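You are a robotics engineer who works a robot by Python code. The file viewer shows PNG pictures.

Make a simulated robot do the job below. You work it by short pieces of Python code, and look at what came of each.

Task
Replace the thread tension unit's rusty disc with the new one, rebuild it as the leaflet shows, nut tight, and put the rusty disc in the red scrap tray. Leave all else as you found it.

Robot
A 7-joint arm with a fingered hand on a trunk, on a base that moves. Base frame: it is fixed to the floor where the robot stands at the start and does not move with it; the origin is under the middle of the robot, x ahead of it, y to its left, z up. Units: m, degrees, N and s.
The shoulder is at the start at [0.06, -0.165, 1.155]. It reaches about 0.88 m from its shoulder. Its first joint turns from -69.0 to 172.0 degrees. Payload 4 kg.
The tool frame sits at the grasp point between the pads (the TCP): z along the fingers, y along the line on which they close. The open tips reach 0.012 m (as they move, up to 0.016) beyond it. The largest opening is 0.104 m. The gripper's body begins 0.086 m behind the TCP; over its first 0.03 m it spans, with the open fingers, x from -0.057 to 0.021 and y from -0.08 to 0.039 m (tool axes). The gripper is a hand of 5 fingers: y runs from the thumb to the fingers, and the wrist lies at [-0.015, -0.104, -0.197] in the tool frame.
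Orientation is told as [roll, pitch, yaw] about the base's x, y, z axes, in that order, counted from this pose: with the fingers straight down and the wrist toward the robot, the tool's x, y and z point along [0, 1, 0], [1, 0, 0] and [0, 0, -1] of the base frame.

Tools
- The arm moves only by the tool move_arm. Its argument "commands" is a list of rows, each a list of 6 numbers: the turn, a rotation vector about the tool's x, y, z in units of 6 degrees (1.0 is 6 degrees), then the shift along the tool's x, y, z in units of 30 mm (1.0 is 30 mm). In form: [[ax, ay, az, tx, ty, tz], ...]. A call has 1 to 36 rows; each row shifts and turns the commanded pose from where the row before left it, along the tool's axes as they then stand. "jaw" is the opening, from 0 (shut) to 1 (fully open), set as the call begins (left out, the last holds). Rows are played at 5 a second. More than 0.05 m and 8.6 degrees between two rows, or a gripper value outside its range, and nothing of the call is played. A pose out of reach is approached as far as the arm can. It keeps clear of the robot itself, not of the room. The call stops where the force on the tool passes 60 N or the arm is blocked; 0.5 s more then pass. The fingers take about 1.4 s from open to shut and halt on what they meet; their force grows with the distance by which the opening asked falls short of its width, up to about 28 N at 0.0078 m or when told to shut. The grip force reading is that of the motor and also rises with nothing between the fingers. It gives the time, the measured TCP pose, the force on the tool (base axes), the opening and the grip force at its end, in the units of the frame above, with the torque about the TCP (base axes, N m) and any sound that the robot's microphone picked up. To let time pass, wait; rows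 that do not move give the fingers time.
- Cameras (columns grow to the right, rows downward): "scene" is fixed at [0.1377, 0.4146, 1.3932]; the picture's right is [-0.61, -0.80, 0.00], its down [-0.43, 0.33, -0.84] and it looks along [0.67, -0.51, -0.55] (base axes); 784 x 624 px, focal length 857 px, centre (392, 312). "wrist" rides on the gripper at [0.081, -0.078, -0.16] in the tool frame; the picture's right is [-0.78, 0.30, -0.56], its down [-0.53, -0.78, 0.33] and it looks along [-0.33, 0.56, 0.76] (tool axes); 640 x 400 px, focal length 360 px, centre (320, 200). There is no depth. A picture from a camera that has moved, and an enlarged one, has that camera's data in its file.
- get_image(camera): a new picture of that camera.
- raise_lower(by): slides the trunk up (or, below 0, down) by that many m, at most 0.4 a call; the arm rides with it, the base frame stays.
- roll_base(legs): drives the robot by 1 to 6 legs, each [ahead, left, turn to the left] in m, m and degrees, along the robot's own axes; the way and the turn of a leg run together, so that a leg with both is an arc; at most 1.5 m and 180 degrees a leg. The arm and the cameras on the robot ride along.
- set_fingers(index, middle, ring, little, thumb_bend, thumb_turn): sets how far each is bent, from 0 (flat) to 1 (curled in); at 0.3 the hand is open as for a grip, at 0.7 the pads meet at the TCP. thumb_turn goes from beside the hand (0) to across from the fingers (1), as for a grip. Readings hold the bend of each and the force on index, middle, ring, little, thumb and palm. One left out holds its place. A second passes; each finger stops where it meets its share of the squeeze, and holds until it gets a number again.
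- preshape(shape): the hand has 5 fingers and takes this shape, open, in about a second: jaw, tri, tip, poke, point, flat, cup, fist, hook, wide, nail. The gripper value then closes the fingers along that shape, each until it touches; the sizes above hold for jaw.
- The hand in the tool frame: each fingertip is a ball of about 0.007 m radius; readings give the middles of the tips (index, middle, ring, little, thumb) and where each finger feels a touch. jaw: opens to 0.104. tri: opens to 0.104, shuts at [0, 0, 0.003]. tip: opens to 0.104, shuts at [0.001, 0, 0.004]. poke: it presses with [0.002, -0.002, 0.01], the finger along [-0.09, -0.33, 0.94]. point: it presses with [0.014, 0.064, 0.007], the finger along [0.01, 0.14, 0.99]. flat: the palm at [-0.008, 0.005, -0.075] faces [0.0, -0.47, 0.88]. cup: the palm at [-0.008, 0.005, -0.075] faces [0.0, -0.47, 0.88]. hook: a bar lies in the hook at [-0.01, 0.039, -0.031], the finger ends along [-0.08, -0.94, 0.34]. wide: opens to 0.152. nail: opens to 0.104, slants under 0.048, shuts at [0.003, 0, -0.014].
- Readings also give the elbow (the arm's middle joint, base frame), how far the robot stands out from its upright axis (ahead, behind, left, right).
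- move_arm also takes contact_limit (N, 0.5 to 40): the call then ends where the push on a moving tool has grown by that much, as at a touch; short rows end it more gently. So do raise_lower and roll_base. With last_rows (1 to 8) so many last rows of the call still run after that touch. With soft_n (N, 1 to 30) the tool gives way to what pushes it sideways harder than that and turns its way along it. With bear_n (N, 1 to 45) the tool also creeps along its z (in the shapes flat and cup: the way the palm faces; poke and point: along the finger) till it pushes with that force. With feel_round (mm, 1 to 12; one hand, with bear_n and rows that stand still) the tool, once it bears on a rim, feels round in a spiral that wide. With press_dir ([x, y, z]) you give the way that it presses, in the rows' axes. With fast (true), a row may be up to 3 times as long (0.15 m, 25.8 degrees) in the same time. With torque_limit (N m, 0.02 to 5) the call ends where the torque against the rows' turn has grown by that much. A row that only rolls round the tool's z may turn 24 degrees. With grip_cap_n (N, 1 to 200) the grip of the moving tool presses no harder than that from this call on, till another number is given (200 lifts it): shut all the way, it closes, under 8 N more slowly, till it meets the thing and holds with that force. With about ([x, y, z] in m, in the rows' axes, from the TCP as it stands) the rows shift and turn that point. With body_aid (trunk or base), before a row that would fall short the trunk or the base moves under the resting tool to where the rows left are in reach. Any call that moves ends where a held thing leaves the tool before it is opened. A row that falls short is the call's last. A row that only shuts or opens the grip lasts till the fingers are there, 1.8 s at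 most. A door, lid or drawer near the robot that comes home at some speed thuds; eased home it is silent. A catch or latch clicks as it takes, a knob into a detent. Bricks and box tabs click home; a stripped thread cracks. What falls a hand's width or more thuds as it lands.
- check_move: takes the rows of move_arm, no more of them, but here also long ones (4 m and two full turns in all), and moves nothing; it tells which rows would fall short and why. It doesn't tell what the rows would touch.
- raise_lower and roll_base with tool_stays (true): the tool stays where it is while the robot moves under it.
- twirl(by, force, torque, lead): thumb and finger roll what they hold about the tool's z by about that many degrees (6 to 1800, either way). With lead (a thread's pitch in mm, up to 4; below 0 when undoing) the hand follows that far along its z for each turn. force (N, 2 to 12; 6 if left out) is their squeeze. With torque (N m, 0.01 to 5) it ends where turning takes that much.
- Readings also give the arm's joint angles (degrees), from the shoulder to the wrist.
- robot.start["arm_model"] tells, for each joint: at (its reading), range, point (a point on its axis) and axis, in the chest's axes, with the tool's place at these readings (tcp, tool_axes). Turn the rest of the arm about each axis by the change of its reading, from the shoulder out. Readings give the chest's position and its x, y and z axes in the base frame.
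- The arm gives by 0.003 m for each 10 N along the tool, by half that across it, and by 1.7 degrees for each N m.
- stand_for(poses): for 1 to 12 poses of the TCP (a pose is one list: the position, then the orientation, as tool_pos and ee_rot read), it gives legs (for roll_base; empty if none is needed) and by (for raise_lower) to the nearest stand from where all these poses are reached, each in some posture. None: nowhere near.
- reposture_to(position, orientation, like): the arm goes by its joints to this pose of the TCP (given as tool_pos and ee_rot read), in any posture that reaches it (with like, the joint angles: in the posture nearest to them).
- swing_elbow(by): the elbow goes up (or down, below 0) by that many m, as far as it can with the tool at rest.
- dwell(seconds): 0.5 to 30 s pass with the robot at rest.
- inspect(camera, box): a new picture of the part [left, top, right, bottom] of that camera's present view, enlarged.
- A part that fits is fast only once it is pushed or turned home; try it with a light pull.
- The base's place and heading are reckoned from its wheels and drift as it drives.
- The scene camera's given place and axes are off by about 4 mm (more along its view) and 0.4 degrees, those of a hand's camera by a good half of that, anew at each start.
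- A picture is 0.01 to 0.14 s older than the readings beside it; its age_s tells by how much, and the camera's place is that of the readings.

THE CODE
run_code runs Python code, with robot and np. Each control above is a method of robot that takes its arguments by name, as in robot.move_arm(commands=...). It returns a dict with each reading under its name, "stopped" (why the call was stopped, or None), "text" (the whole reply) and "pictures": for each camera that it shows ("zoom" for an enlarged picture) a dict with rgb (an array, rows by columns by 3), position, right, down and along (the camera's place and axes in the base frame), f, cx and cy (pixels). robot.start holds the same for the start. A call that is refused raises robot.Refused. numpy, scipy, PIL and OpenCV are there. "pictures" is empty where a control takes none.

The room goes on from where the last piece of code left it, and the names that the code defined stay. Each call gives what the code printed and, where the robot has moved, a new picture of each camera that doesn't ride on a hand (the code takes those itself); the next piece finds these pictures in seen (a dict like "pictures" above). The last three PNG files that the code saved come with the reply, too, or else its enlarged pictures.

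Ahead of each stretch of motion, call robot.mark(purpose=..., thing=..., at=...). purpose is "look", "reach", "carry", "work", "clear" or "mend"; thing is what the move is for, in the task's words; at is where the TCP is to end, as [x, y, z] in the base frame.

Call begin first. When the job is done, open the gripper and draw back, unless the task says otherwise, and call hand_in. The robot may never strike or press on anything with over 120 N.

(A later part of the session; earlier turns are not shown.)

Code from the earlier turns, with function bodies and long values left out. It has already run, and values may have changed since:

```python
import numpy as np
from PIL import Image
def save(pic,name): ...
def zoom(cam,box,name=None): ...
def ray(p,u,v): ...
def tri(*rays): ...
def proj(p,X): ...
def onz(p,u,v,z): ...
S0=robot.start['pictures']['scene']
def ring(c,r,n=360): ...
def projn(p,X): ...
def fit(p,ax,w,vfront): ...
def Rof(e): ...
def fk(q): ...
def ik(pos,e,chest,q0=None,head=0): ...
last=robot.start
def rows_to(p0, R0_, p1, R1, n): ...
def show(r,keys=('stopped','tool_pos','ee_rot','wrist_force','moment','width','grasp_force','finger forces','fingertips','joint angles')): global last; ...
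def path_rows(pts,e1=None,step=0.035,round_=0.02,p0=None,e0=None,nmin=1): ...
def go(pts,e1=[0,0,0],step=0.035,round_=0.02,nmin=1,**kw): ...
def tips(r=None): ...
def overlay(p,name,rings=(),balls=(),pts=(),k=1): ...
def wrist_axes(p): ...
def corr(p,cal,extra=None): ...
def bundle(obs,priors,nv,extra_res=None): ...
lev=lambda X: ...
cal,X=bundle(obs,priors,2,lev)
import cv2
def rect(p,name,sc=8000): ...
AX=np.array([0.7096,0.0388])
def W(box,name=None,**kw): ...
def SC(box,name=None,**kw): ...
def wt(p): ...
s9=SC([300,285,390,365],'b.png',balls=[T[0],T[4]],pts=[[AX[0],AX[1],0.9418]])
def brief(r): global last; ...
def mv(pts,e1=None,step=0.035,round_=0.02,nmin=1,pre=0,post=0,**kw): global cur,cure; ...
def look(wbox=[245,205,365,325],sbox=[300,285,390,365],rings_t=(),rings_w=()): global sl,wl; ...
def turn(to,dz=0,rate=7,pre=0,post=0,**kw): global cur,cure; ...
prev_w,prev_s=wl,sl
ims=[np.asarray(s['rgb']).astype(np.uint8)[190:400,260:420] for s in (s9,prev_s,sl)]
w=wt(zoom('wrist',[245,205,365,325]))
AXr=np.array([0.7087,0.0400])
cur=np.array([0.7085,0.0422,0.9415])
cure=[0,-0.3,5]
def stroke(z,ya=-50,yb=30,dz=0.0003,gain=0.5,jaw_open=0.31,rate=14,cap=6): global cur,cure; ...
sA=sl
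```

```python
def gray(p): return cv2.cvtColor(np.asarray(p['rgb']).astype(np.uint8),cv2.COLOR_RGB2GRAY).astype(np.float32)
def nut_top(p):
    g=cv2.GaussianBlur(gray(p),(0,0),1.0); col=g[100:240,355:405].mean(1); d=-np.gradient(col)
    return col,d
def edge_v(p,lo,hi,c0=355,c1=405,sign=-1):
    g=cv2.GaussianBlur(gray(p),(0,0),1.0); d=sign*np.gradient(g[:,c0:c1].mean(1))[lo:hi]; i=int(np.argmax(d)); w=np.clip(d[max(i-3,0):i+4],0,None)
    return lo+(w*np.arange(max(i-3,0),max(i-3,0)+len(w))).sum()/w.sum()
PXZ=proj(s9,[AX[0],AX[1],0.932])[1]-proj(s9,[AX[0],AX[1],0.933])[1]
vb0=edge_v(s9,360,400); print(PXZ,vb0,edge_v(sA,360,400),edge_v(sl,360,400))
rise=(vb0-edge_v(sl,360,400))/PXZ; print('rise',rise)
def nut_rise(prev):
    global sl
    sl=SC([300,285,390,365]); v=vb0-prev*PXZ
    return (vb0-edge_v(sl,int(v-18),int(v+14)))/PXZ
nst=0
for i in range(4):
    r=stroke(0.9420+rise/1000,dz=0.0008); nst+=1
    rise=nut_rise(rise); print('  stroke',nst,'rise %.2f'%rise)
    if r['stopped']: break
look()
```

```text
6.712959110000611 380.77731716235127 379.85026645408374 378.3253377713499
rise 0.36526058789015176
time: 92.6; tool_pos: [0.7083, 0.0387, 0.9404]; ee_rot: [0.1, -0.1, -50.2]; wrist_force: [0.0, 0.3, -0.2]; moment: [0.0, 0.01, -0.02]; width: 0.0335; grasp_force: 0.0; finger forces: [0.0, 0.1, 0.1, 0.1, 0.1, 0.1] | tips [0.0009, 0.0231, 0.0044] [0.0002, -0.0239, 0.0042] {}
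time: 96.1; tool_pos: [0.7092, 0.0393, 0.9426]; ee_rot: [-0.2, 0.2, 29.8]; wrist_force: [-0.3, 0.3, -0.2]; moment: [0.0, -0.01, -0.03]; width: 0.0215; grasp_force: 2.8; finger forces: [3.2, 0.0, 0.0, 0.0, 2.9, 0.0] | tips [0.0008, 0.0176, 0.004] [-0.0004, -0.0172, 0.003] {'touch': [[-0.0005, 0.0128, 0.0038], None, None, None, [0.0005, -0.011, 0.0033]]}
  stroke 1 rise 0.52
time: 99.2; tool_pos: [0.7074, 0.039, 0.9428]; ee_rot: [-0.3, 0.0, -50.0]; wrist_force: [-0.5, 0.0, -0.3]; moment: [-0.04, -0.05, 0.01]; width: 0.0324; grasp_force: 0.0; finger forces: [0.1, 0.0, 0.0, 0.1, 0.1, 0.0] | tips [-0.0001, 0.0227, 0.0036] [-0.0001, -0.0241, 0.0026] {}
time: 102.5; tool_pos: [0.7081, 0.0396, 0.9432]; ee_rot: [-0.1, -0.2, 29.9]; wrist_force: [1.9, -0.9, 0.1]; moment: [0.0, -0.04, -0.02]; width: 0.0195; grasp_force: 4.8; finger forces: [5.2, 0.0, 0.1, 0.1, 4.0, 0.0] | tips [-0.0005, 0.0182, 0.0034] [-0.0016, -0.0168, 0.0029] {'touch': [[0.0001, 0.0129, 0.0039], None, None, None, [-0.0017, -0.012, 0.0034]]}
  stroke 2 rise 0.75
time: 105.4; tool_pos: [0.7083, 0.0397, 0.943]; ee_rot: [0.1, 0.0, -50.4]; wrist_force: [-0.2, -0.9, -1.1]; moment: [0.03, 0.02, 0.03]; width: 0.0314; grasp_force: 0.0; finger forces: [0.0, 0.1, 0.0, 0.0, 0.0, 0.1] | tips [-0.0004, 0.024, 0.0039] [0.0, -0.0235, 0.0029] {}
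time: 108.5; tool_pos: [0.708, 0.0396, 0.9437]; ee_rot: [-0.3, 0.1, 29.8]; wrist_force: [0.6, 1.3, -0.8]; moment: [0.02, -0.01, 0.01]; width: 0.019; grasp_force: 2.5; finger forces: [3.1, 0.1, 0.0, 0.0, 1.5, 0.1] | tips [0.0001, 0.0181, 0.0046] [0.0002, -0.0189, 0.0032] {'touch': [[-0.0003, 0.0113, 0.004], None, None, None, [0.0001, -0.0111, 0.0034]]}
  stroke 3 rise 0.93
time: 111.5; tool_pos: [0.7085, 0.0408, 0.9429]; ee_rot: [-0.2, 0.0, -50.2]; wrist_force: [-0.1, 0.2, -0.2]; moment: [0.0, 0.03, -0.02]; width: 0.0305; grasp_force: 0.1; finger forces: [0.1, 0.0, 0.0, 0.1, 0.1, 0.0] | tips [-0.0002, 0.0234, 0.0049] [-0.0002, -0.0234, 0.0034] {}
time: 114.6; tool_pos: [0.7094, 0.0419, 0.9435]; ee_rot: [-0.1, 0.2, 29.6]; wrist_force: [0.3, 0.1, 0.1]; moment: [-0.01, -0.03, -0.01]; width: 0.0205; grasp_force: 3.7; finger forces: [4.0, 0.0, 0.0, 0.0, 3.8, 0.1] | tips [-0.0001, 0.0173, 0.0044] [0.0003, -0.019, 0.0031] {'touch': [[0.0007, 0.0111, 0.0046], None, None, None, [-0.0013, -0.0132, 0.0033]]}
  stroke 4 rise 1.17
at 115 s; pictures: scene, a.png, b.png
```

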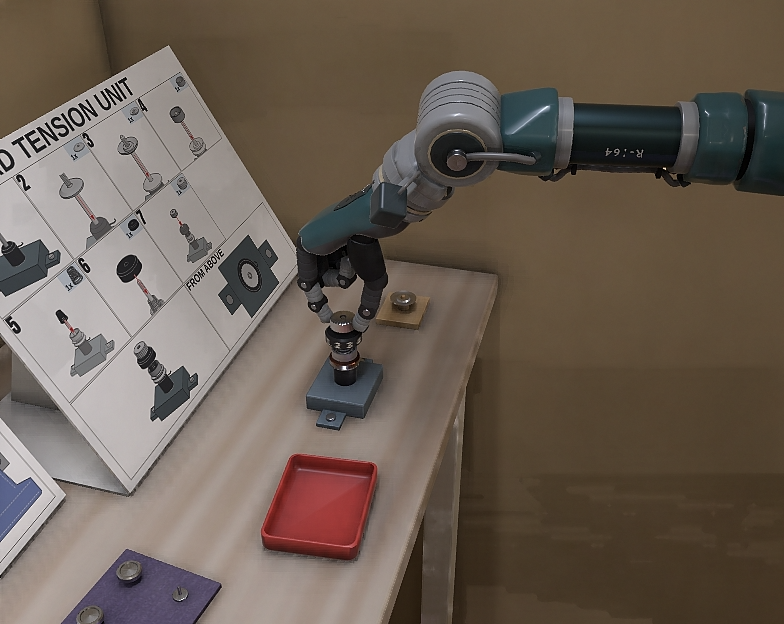

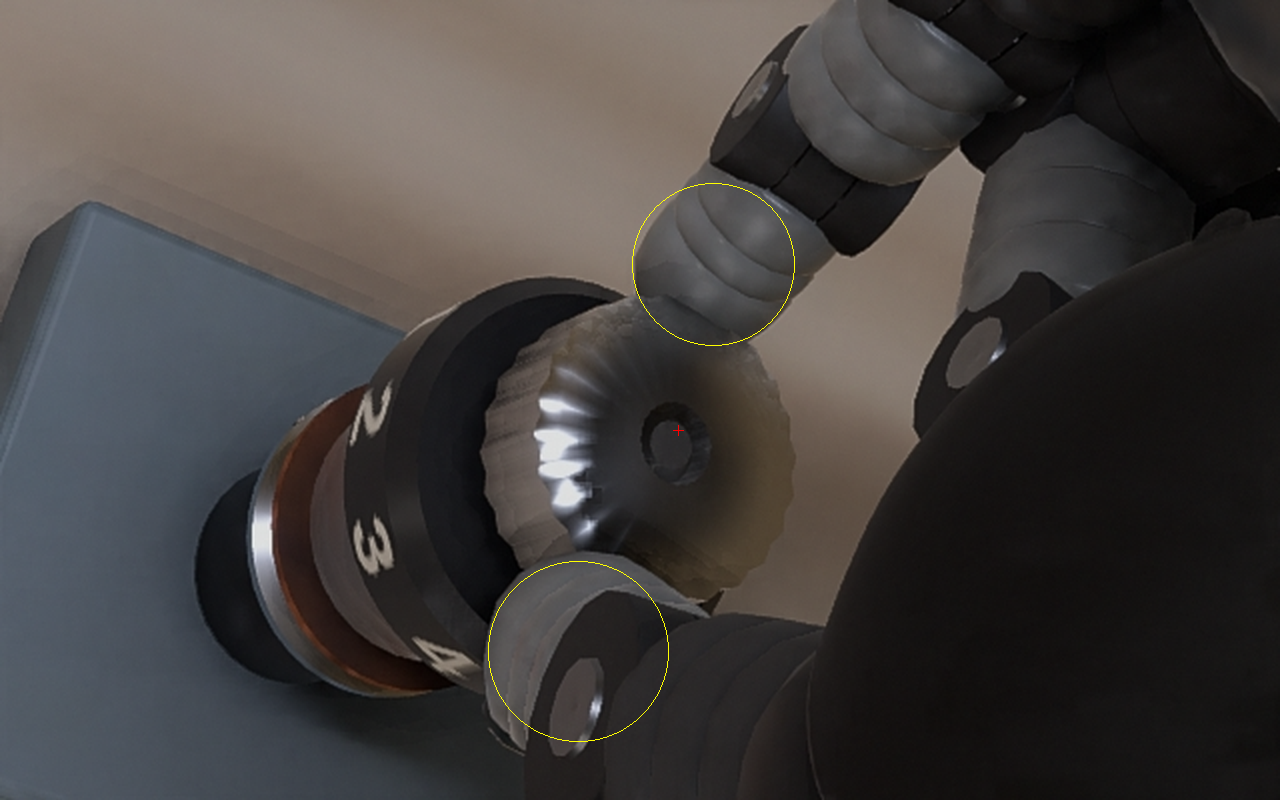

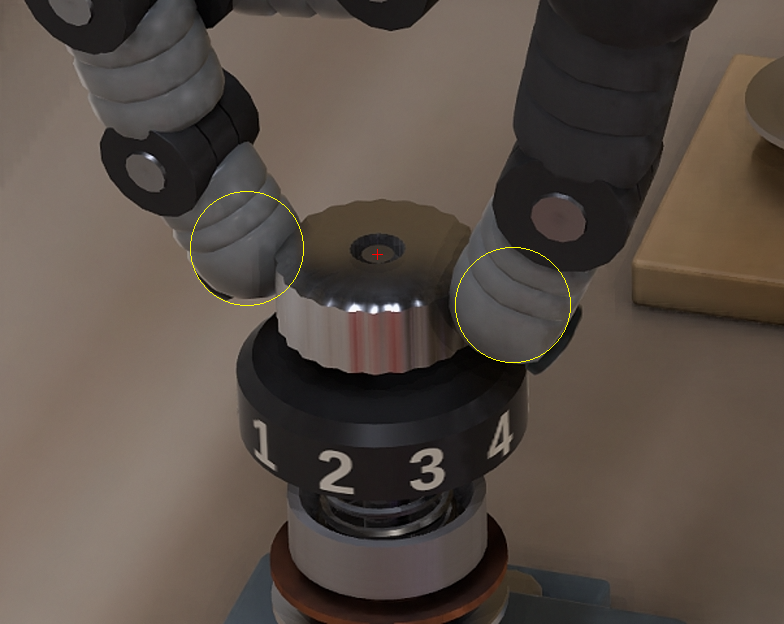

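```python
import io,contextlib
def undo(nmax):
    global rise,nst
    for i in range(nmax):
        with contextlib.redirect_stdout(io.StringIO()):
            r=stroke(0.9420+rise/1000,ya=-53,yb=32,dz=0.0008,rate=16)
        nst+=1; old=rise; rise=nut_rise(rise)
        print('stroke',nst,'rise %.2f'%rise,r['stopped'],r['time'],r['tool_pos'],r['wrist_force'],r['moment'][2],r['grasp_force'],r.get('touch') and (r['touch'][0],r['touch'][4]),r.get('sound'))
        if r['stopped'] or rise-old>0.42 or rise-old<0.08: break
undo(9)
look()
```

```text
stroke 5 rise 1.38 None 120.7 [0.71, 0.038, 0.9432] [1.9, 1.0, 0.2] -0.01 3.4 ([-0.0011, 0.0134, 0.0034], [-0.0001, -0.0107, 0.0027]) None
stroke 6 rise 1.59 None 126.9 [0.7094, 0.0411, 0.9458] [3.1, -1.0, -0.8] -0.05 5.9 ([0.0007, 0.0128, 0.0039], [-0.0003, -0.0115, 0.003]) None
stroke 7 rise 1.85 None 133.1 [0.7078, 0.0389, 0.9425] [2.6, -1.1, 0.0] -0.02 6.7 ([0.0013, 0.0127, 0.0042], [-0.001, -0.0122, 0.0017]) None
stroke 8 rise 2.06 None 138.8 [0.709, 0.0398, 0.9456] [0.0, 0.1, 0.0] -0.04 6.2 ([-0.0005, 0.0131, 0.0042], [0.0007, -0.0111, 0.004]) None
stroke 9 rise 2.26 None 144.7 [0.7079, 0.0397, 0.9434] [1.5, -1.7, 0.3] -0.03 5.8 ([-0.0005, 0.0134, 0.0038], [0.0006, -0.0108, 0.0033]) None
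stroke 10 rise 2.52 None 150.7 [0.7096, 0.0389, 0.9457] [1.0, -0.2, -0.5] -0.01 3.1 ([0.0008, 0.0115, 0.0034], [-0.0001, -0.0127, 0.0027]) None
stroke 11 rise 2.73 None 157.2 [0.7073, 0.0416, 0.9441] [-0.2, -0.4, -0.3] -0.03 2.8 ([-0.0005, 0.0121, 0.0025], [-0.0015, -0.0127, 0.0017]) None
stroke 12 rise 2.96 None 163.3 [0.7103, 0.0397, 0.9466] [1.7, 1.0, 0.1] 0.01 4.3 ([0.0003, 0.0125, 0.0036], [0.0008, -0.012, 0.0028]) None
stroke 13 rise 3.20 None 169.1 [0.7093, 0.0401, 0.9456] [2.4, 0.4, 0.8] -0.01 5.6 ([0.0014, 0.0123, 0.0051], [-0.0016, -0.0119, 0.0035]) None
at 169 s; pictures: scene, a.png, b.png
```

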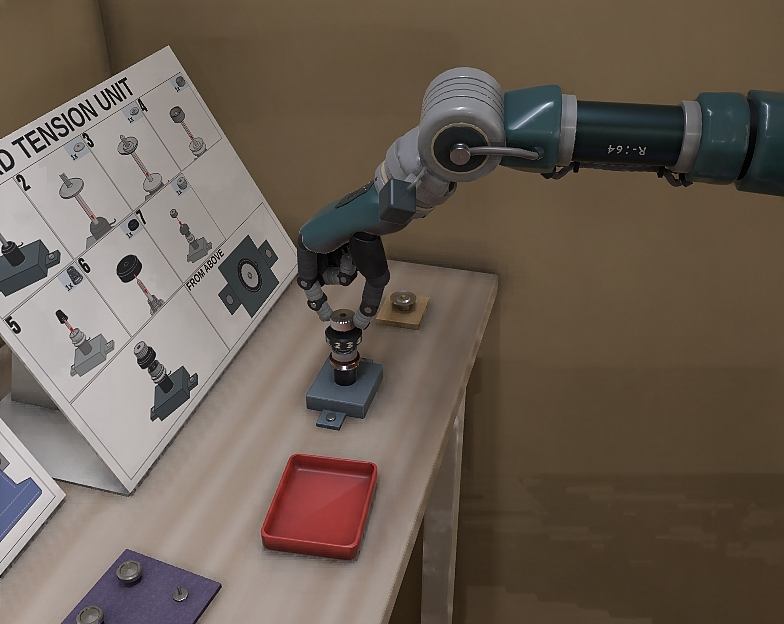

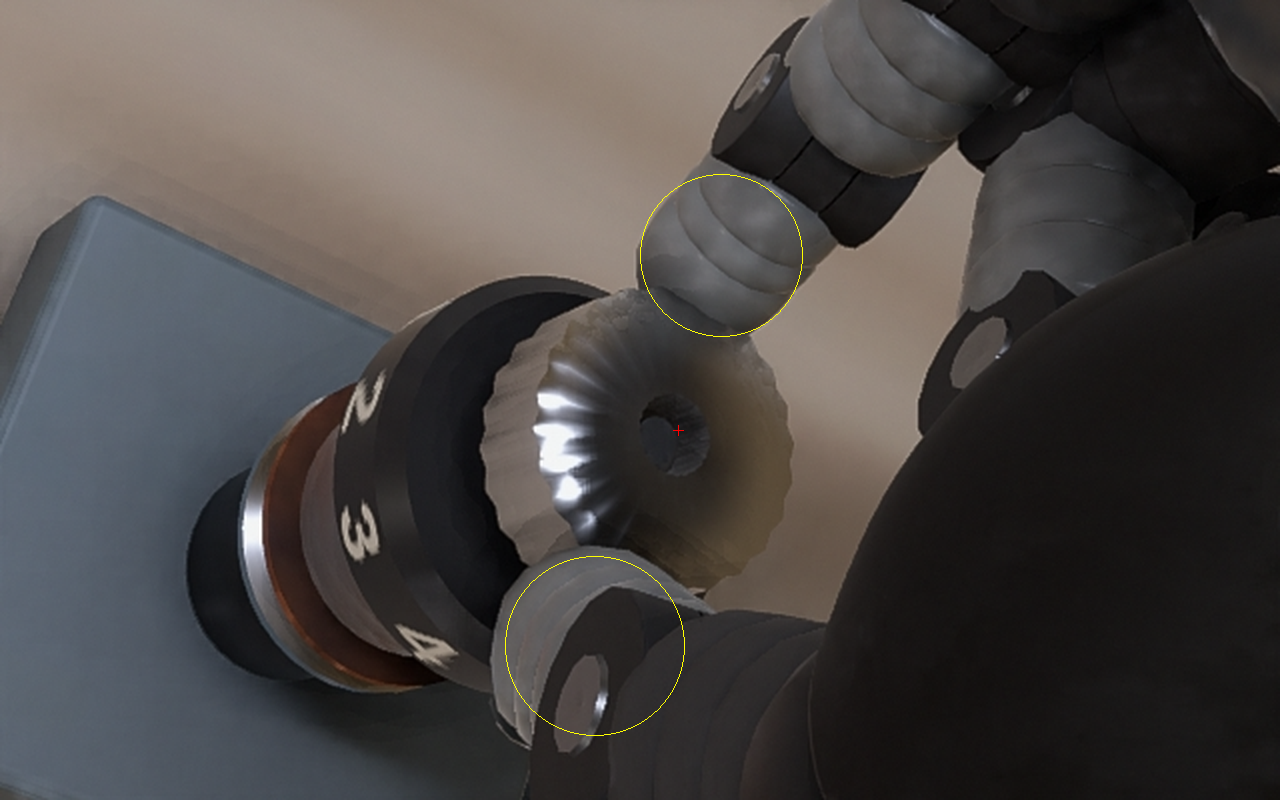

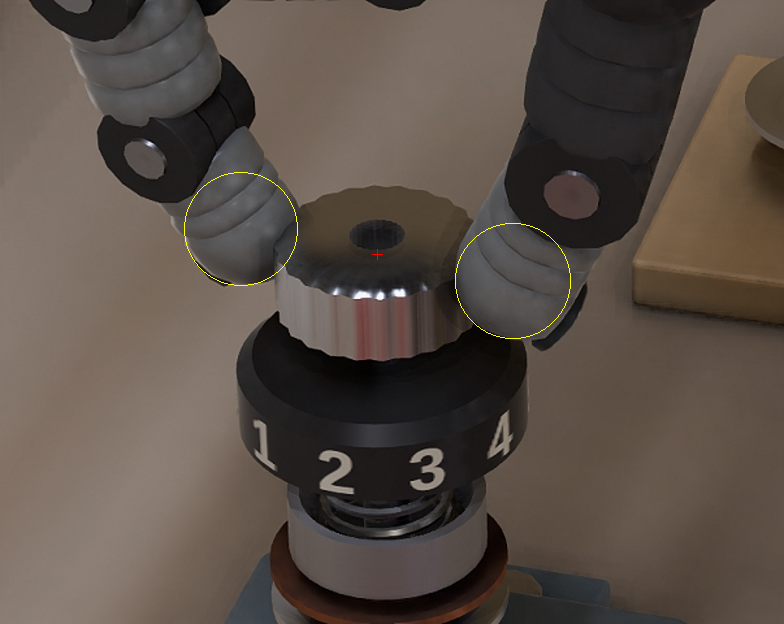

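```python
undo(12)
look()
```

```text
stroke 14 rise 3.44 None 174.9 [0.708, 0.0401, 0.9461] [0.7, -0.8, 0.3] -0.01 3.9 ([0.0006, 0.0129, 0.0041], [-0.0013, -0.0122, 0.0037]) None
stroke 15 rise 3.66 None 181.0 [0.709, 0.04, 0.9465] [1.7, 0.3, 0.4] 0.03 6.7 ([-0.0015, 0.0126, 0.0039], [0.0012, -0.012, 0.0025]) None
stroke 16 rise 3.85 None 187.0 [0.7091, 0.0395, 0.9457] [1.2, 0.2, -2.2] -0.03 5.5 ([0.0, 0.0126, 0.0034], [0.0007, -0.0106, 0.0027]) None
stroke 17 rise 3.76 None 193.2 [0.7077, 0.0393, 0.9464] [1.1, 0.1, 0.4] 0.0 6.1 ([-0.0005, 0.0122, 0.0043], [-0.0012, -0.0127, 0.0021]) None
at 193 s; pictures: scene, a.png, b.png
```

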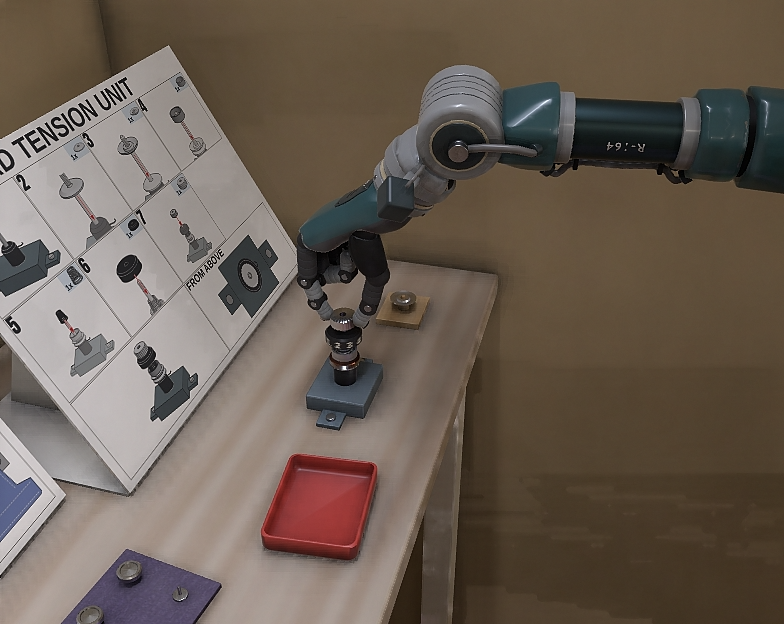

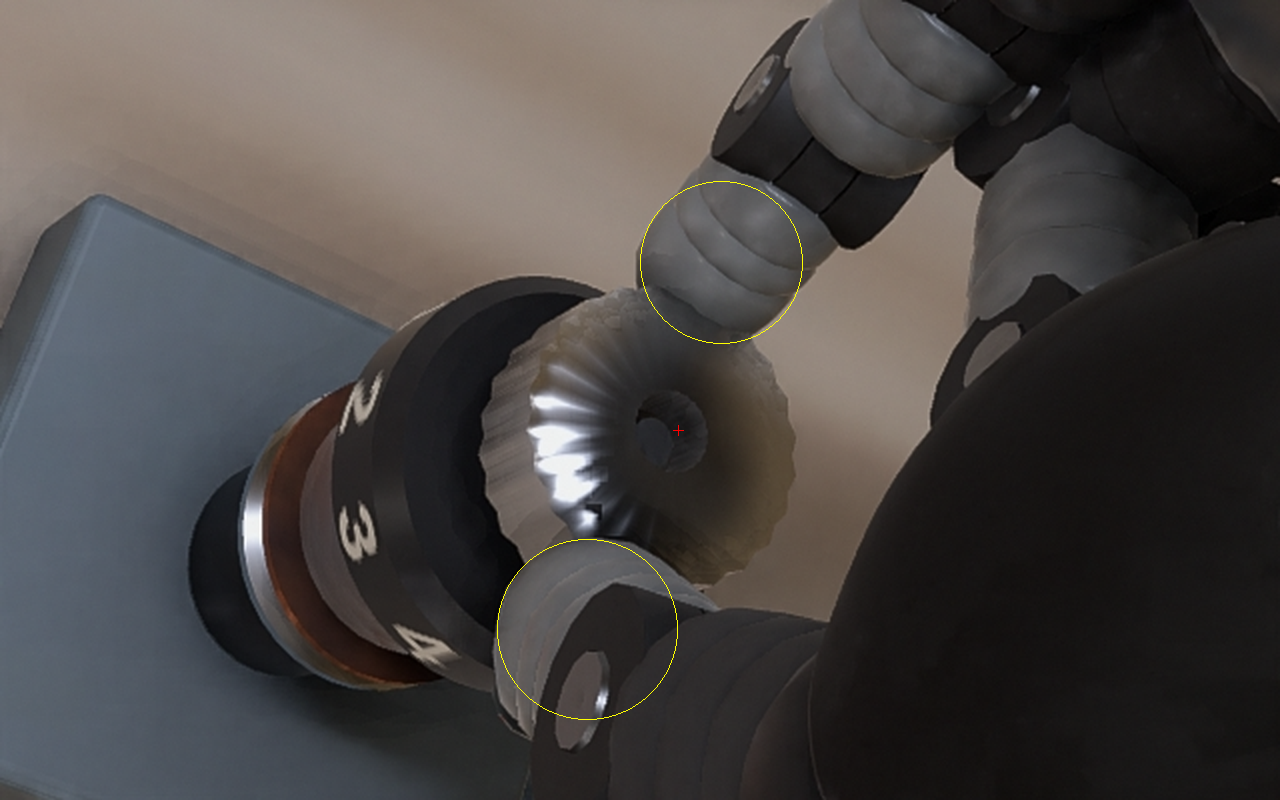

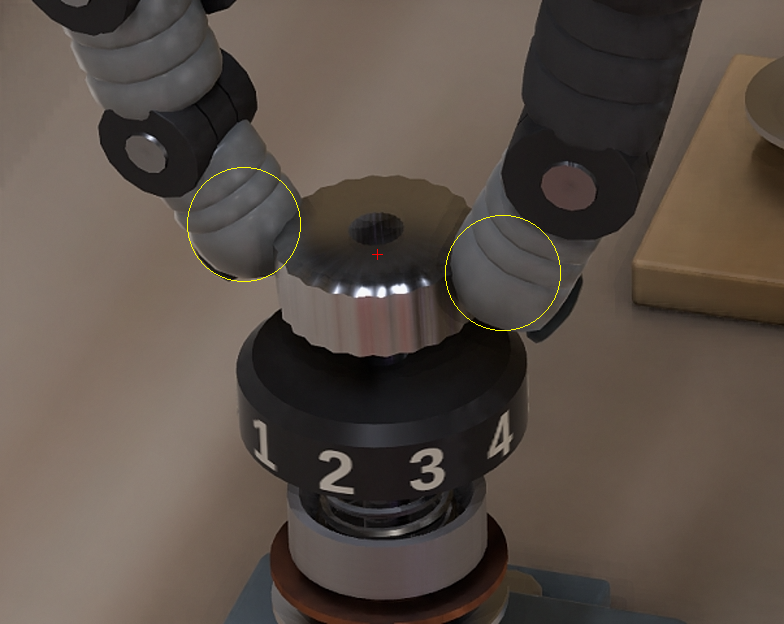

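```python
SP={'nut':[0.662,0.211],'dial':[0.689,0.175],'cup':[0.716,0.139]}
cur=np.array([0.7083,0.0397,0.9465]); cure=[0,0,32]
rows=[];p,R=cur,Rof(cure)
for k in SP:
    for z in (0.97,0.858,0.97):
        q=SP[k]+[z]; rows+=rows_to(p,R,q,Rof([0,0,20]),1); p,R=q,Rof([0,0,20])
print(robot.check_move(commands=[[float(x) for x in r_] for r_ in rows])['text'])
robot.mark(purpose='carry',thing='nut',at=SP['nut']+[0.862])
r=mv([[0.7085,0.0398,0.9625]],step=0.003,jaw=0.0,grip_cap_n=6,contact_limit=4)
look()
```

```text
every row is in reach
fingertips at the last pose, as now bent (base frame): [[0.732, 0.145, 0.966], [0.716, 0.129, 1.027], [0.72, 0.114, 1.035], [0.723, 0.102, 1.04], [0.699, 0.133, 0.968]]
time: 195.1; tool_pos: [0.7081, 0.0387, 0.9622]; ee_rot: [0.0, 0.3, 32.0]; wrist_force: [0.9, 0.3, -1.6]; moment: [0.0, -0.02, 0.01]; width: 0.0211; grasp_force: 6.1; finger forces: [4.9, 0.0, 0.1, 0.0, 4.9, 0.0] | tips [-0.0004, 0.0175, 0.0037] [0.0007, -0.0175, 0.002] {'touch': [[0.0013, 0.0119, 0.0035], None, None, None, [-0.0007, -0.0124, 0.0027]]}
   meas-cmd mm [-0.4 -1.1 -0.3]
at 195 s; pictures: scene, a.png, b.png
```

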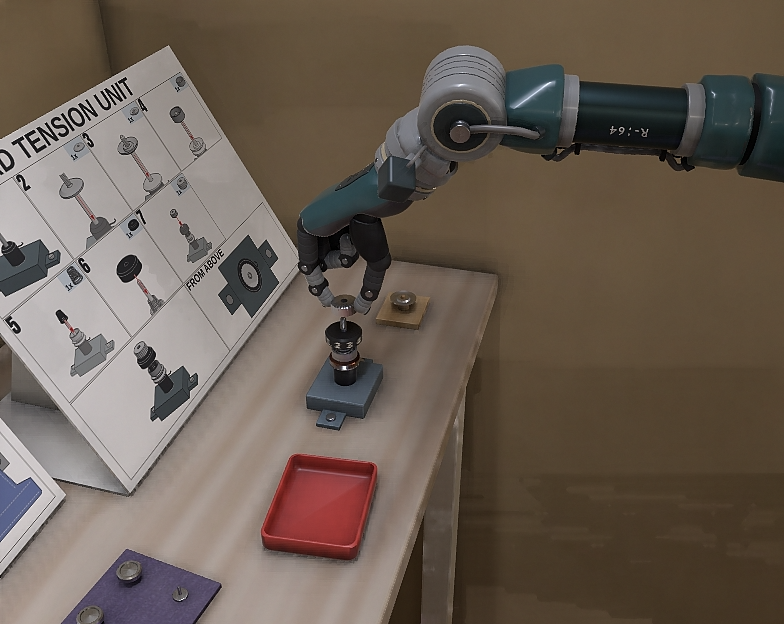

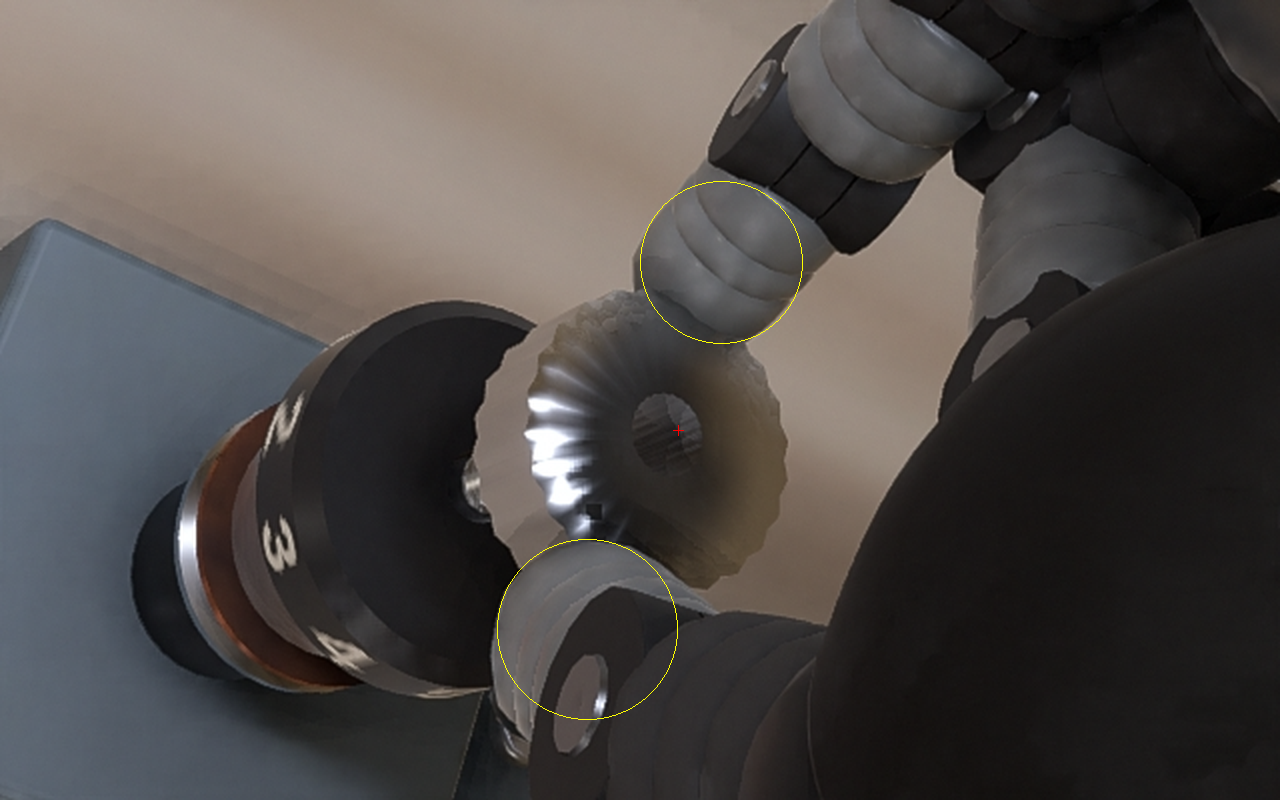

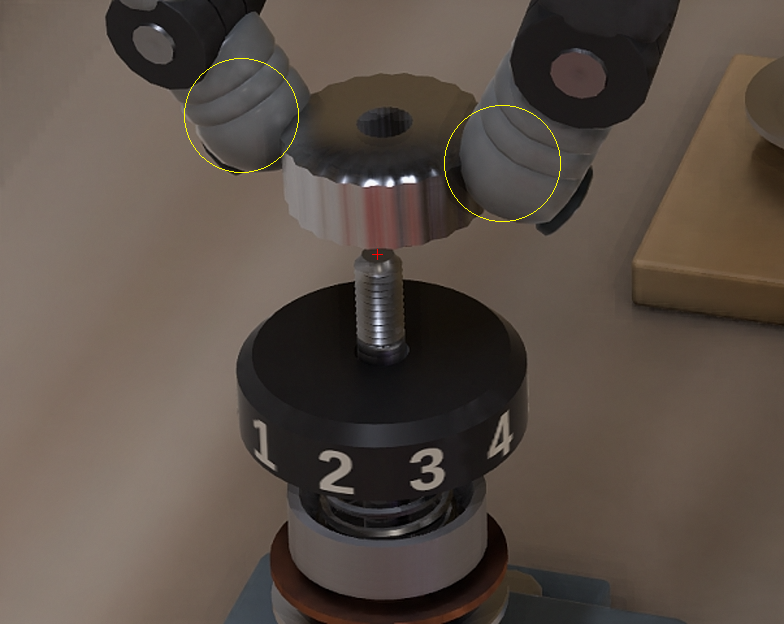

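```python
def down_touch(zmin,step=0.001,lim=1.5,**kw):
    global cur
    n=int(np.ceil((cur[2]-zmin)/step)); d=Rof(cure).T@np.array([0,0,(zmin-cur[2])/n])/0.03
    r=robot.move_arm(commands=[[0.,0.,0.]+[float(x) for x in d]]*n,contact_limit=lim,**kw); brief(r)
    cur=cur.copy(); cur[2]=zmin if r['stopped'] is None else r['tool_pos'][2]
    return r
def sbox_at(P,w=90,h=80,up=0):
    c=proj(corr(S0,cal),P); return [float(round(c[0]-w/2)),float(round(c[1]-h/2-up)),float(round(c[0]+w/2)),float(round(c[1]+h/2-up))]
x,y=SP['nut']
r=mv([[0.700,0.07,0.972],[x,y,0.94],[x,y,0.871]],[0,0,20],step=0.04,round_=0.04)
look(sbox=sbox_at(cur))
```

```text
time: 197.7; tool_pos: [0.6627, 0.2114, 0.8728]; ee_rot: [-0.3, 0.1, 20.2]; wrist_force: [-0.7, 0.5, -0.3]; moment: [0.01, 0.01, 0.04]; width: 0.0211; grasp_force: 6.0; finger forces: [4.9, 0.0, 0.0, 0.1, 4.9, 0.0] | tips [-0.0004, 0.0175, 0.0037] [0.0007, -0.0175, 0.002] {'touch': [[0.0008, 0.0124, 0.0032], None, None, None, [0.0001, -0.0116, 0.0015]]}
   meas-cmd mm [0.7 0.4 1.8]
at 198 s; pictures: scene, a.png, b.png
```

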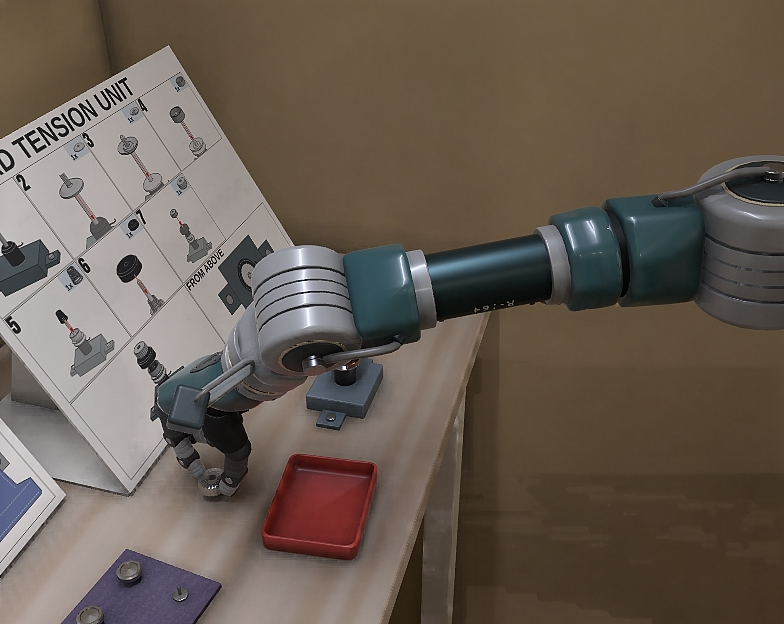

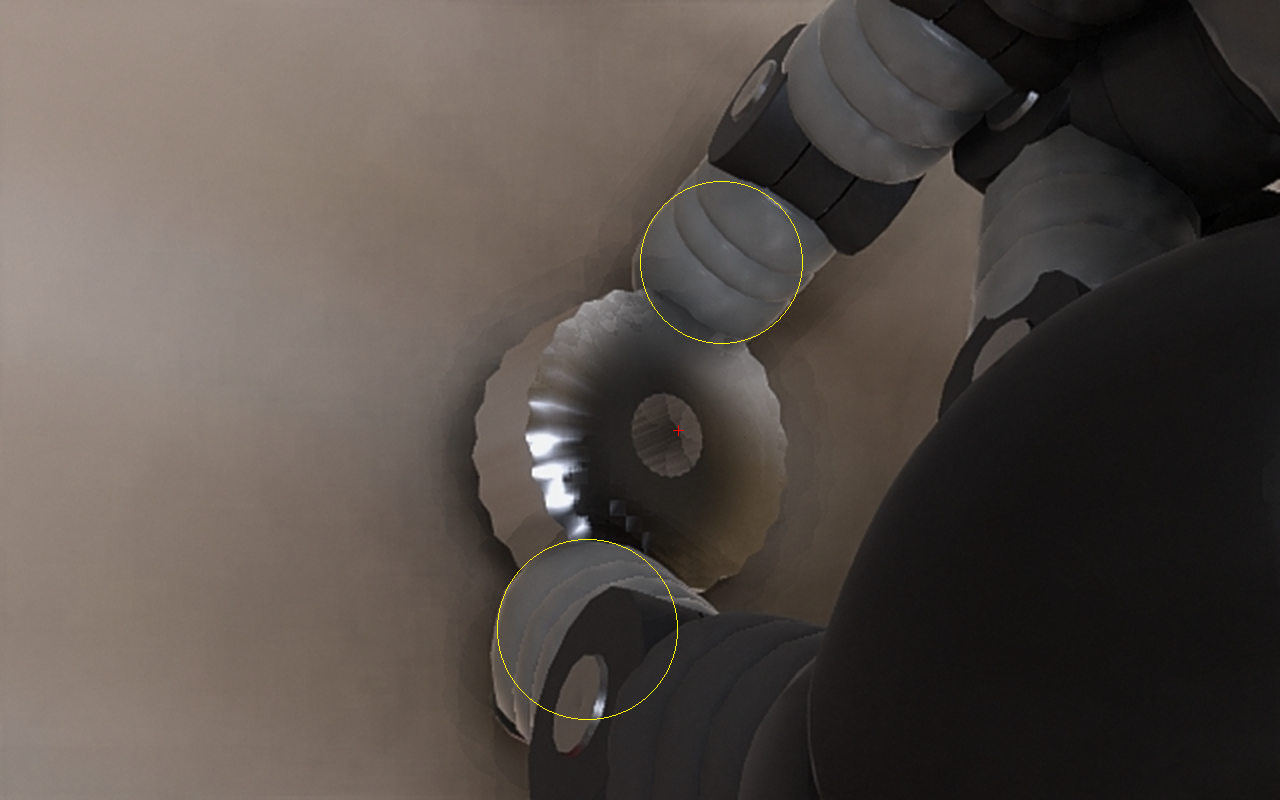

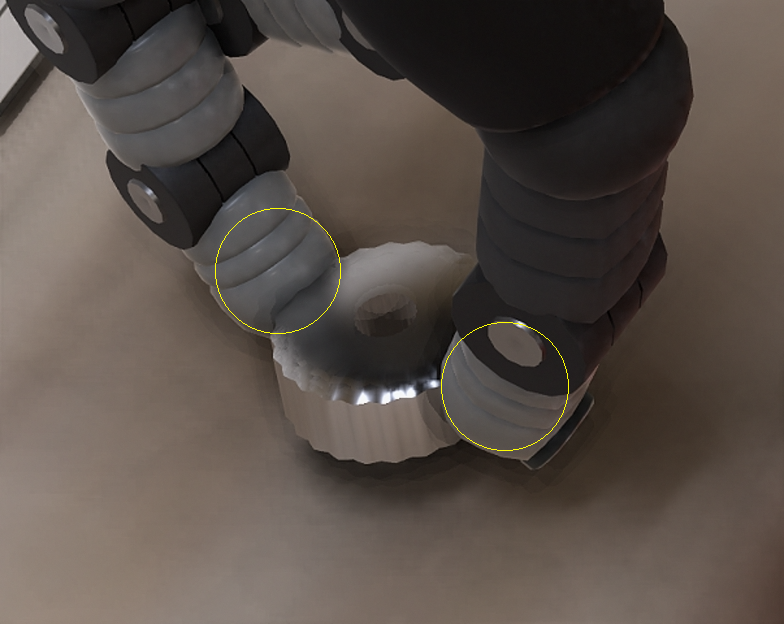

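```python
r=down_touch(0.857,step=0.001,lim=2.0); print(r['text'])
look(sbox=sbox_at(cur))
```

```text
stopped: stopped in row 12: the force on the tool changed by as much as was asked; the commanded pose now lies on the row's line, as far along as the tool got; time: 200.5; tool_pos: [0.661, 0.2098, 0.864]; ee_rot: [-0.1, 0.2, 20.0]; wrist_force: [0.3, -0.2, 0.6]; moment: [0.01, -0.02, -0.01]; width: 0.0201; grasp_force: 5.4; finger forces: [5.0, 0.0, 0.0, 0.1, 5.6, 0.0] | tips [0.0006, 0.0165, 0.0037] [0.0005, -0.0181, 0.0024] {'touch': [[0.0015, 0.0119, 0.0045], None, None, None, [0.0012, -0.0129, 0.0031]], 'stopped in row 12': "the force on the tool changed by as much as was asked; the commanded pose now lies on the row's line, as far along as the tool got"}
time: 200.5
tool_pos: [0.661, 0.2098, 0.864]
ee_rot: [-0.1, 0.2, 20.0]
wrist_force: [0.3, -0.2, 0.6]
moment: [0.01, -0.02, -0.01]
width: 0.0201
grasp_force: 5.4
shape: tip
bend: [0.62, 1.0, 1.0, 1.0, 0.62, 1.0]
finger forces: [5.0, 0.0, 0.0, 0.1, 5.6, 0.0]
fingertips: [[0.0006, 0.0165, 0.0037], [-0.0088, -0.0019, -0.0578], [-0.0243, -0.0035, -0.066], [-0.0373, -0.0056, -0.07], [0.0005, -0.0181, 0.0024]]
touch: [[0.0015, 0.0119, 0.0045], -, -, -, [0.0012, -0.0129, 0.0031]]
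joint angles: [84.9, -6.4, -95.3, 54.3, -119.7, 57.2, -129.1]
elbow: [0.3947, -0.1039, 1.1035]
joints allow a turn about the tool's z of: [40.0, -20.0]
trunk travel left (down, up): [-0.629, 0.281]
robot x, y, heading: [0.0023, -0.0053, -0.0]
stands out: [0.71, 0.24, 0.245, 0.24]
chest position: [0.0046, -0.0007, 1.1345]
chest axes: [[1.0, 0.0, -0.0033], [0.0, 1.0, 0.0003], [0.0033, -0.0003, 1.0]]
stopped in row 12: the force on the tool changed by as much as was asked; the commanded pose now lies on the row's line, as far along as the tool got
at 201 s; pictures: scene, a.png, b.png
```

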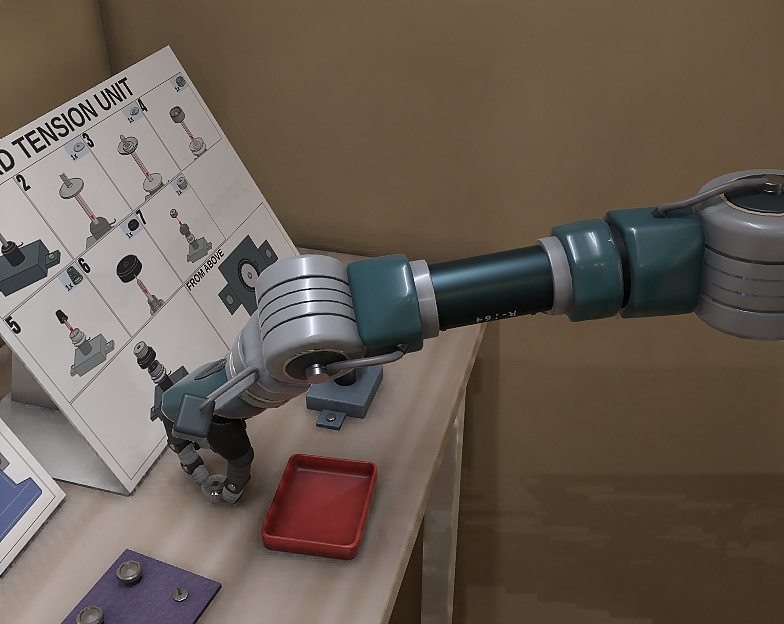

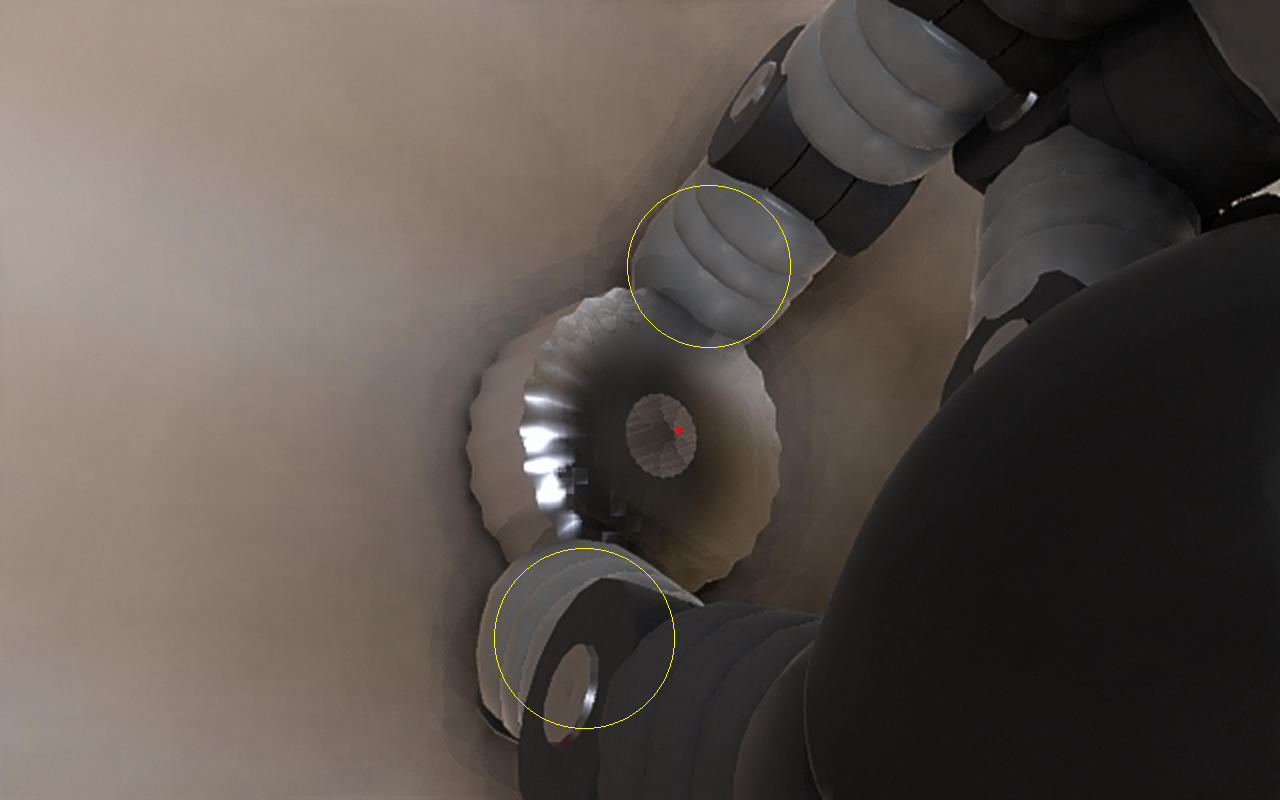

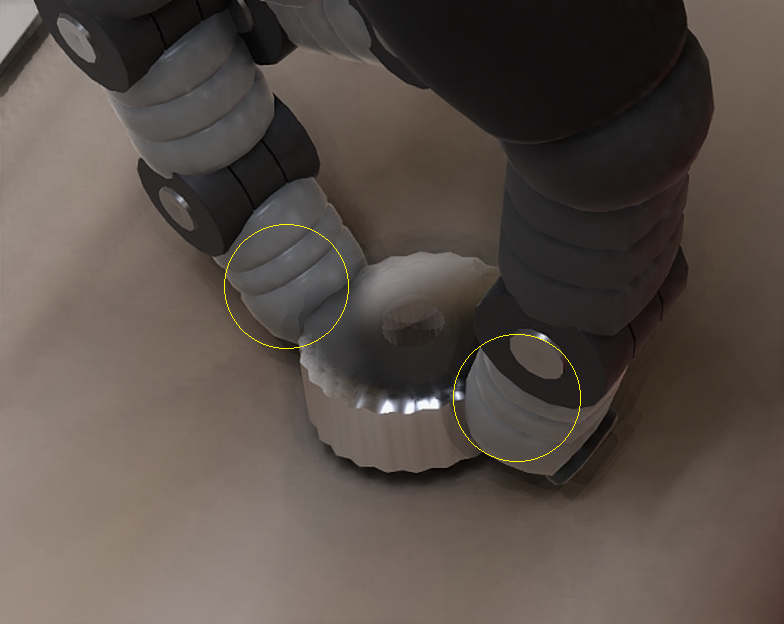

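```python
AXr=np.array([0.7088,0.0397])
cur=np.array([0.6615,0.2103,0.8635])
PUT={'nut':cur.copy()}
robot.mark(purpose='clear',thing='nut',at=[0.6615,0.2103,0.90])
r=mv([[0.6615,0.2103,0.885]],pre=2,jaw=0.36,step=0.02)
robot.mark(purpose='reach',thing='dial',at=[0.7088,0.0397,0.9263])
r=mv([[0.665,0.198,0.955],[AXr[0],AXr[1],0.985],[AXr[0],AXr[1],0.9263]],jaw=0.45,step=0.04,round_=0.025)
look(wbox=[235,195,375,335],rings_t=[([0,0,-0.001],0.0162),([0,0,0.0013],0.018),([0,0,0.0097],0.018)])
```

```text
time: 202.8; tool_pos: [0.6614, 0.2098, 0.885]; ee_rot: [-0.2, 0.2, 20.1]; wrist_force: [-0.1, 0.2, 0.4]; moment: [0.05, -0.03, 0.03]; width: 0.0368; grasp_force: 0.1; finger forces: [0.1, 0.1, 0.1, 0.0, 0.1, 0.0] | tips [-0.0002, 0.026, 0.0041] [0.0001, -0.0267, 0.0028] {}
   meas-cmd mm [-0.1 -0.5  0. ]
time: 205.3; tool_pos: [0.7098, 0.0396, 0.9275]; ee_rot: [-0.2, 0.2, 20.1]; wrist_force: [0.3, -0.3, -0.3]; moment: [0.01, -0.03, -0.04]; width: 0.0454; grasp_force: 0.2; finger forces: [0.1, 0.0, 0.0, 0.0, 0.0, 0.0] | tips [0.0002, 0.031, 0.0043] [0.0005, -0.0307, 0.0037] {}
   meas-cmd mm [ 1.  -0.1  1.2]
at 205 s; pictures: scene, a.png, b.png
```

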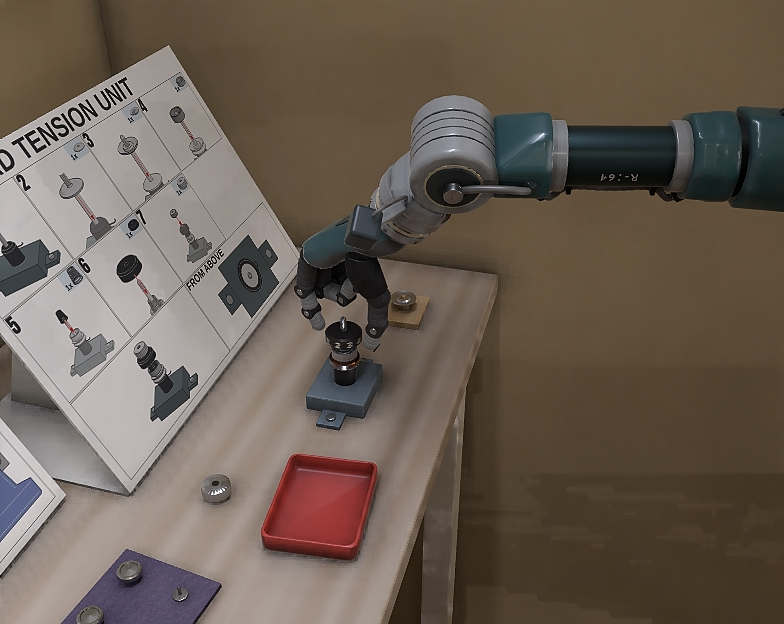

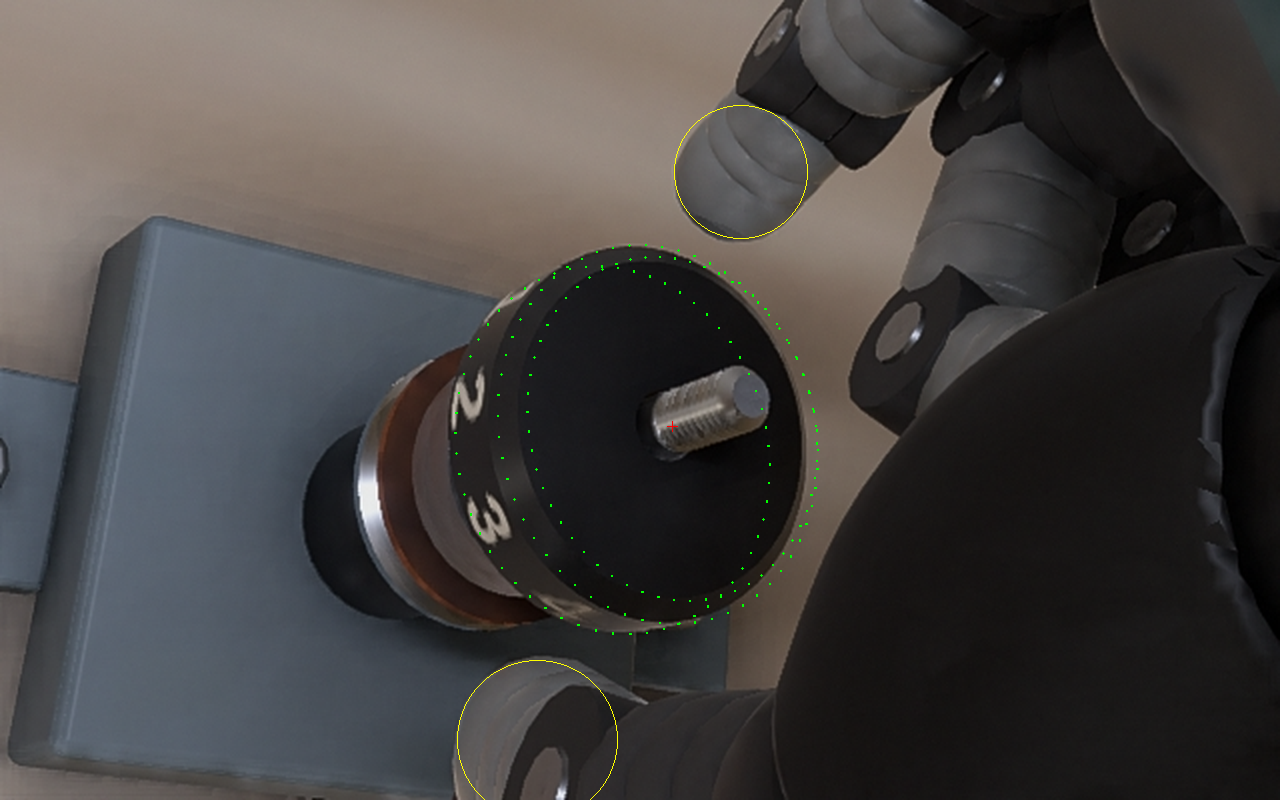

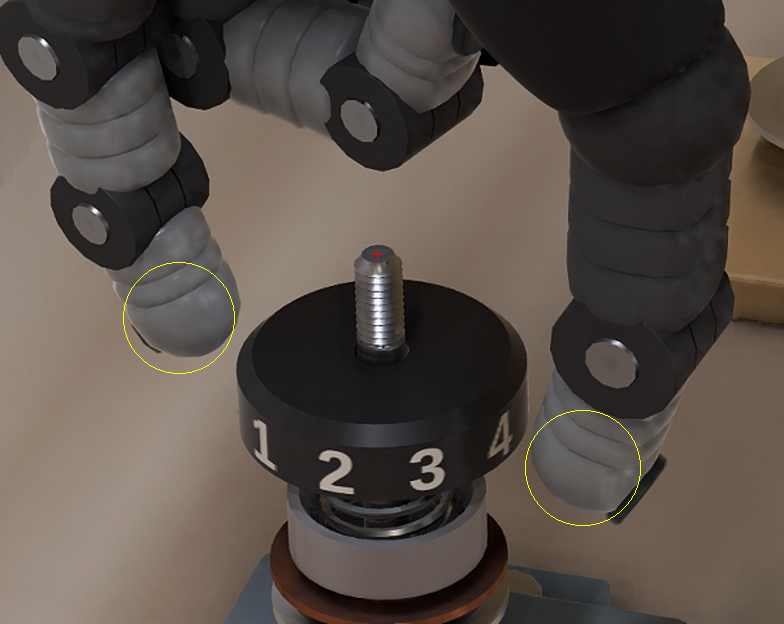

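```python
print(onz(wl,749/2,395/2,-0.0142))
cur=np.array([0.7092,0.0397,0.9276])
r=mv([[0.7090,0.0397,0.9264]],post=4,jaw=0.27,grip_cap_n=6)
look(wbox=[235,195,375,335],rings_t=[([0,0,-0.001],0.0162),([0,0,0.0013],0.018),([0,0,0.0097],0.018)])
```

```text
[ 0.0009 -0.0004 -0.0142]
time: 206.7; tool_pos: [0.7103, 0.0389, 0.9248]; ee_rot: [-0.2, 0.2, 20.1]; wrist_force: [0.1, 0.0, 0.8]; mean force: [0.05, 0.11, -0.07]; moment: [0.02, -0.02, 0.02]; width: 0.0325; grasp_force: 5.6; finger forces: [5.3, 0.0, 0.0, 0.1, 5.2, 0.0] | tips [-0.0001, 0.0222, 0.0037] [0.0002, -0.024, 0.0017] {'touch': [[-0.0003, 0.017, 0.0042], None, None, None, [0.0003, -0.0169, 0.0025]]}
   meas-cmd mm [ 1.3 -0.8 -1.6]
at 207 s; pictures: scene, a.png, b.png
```

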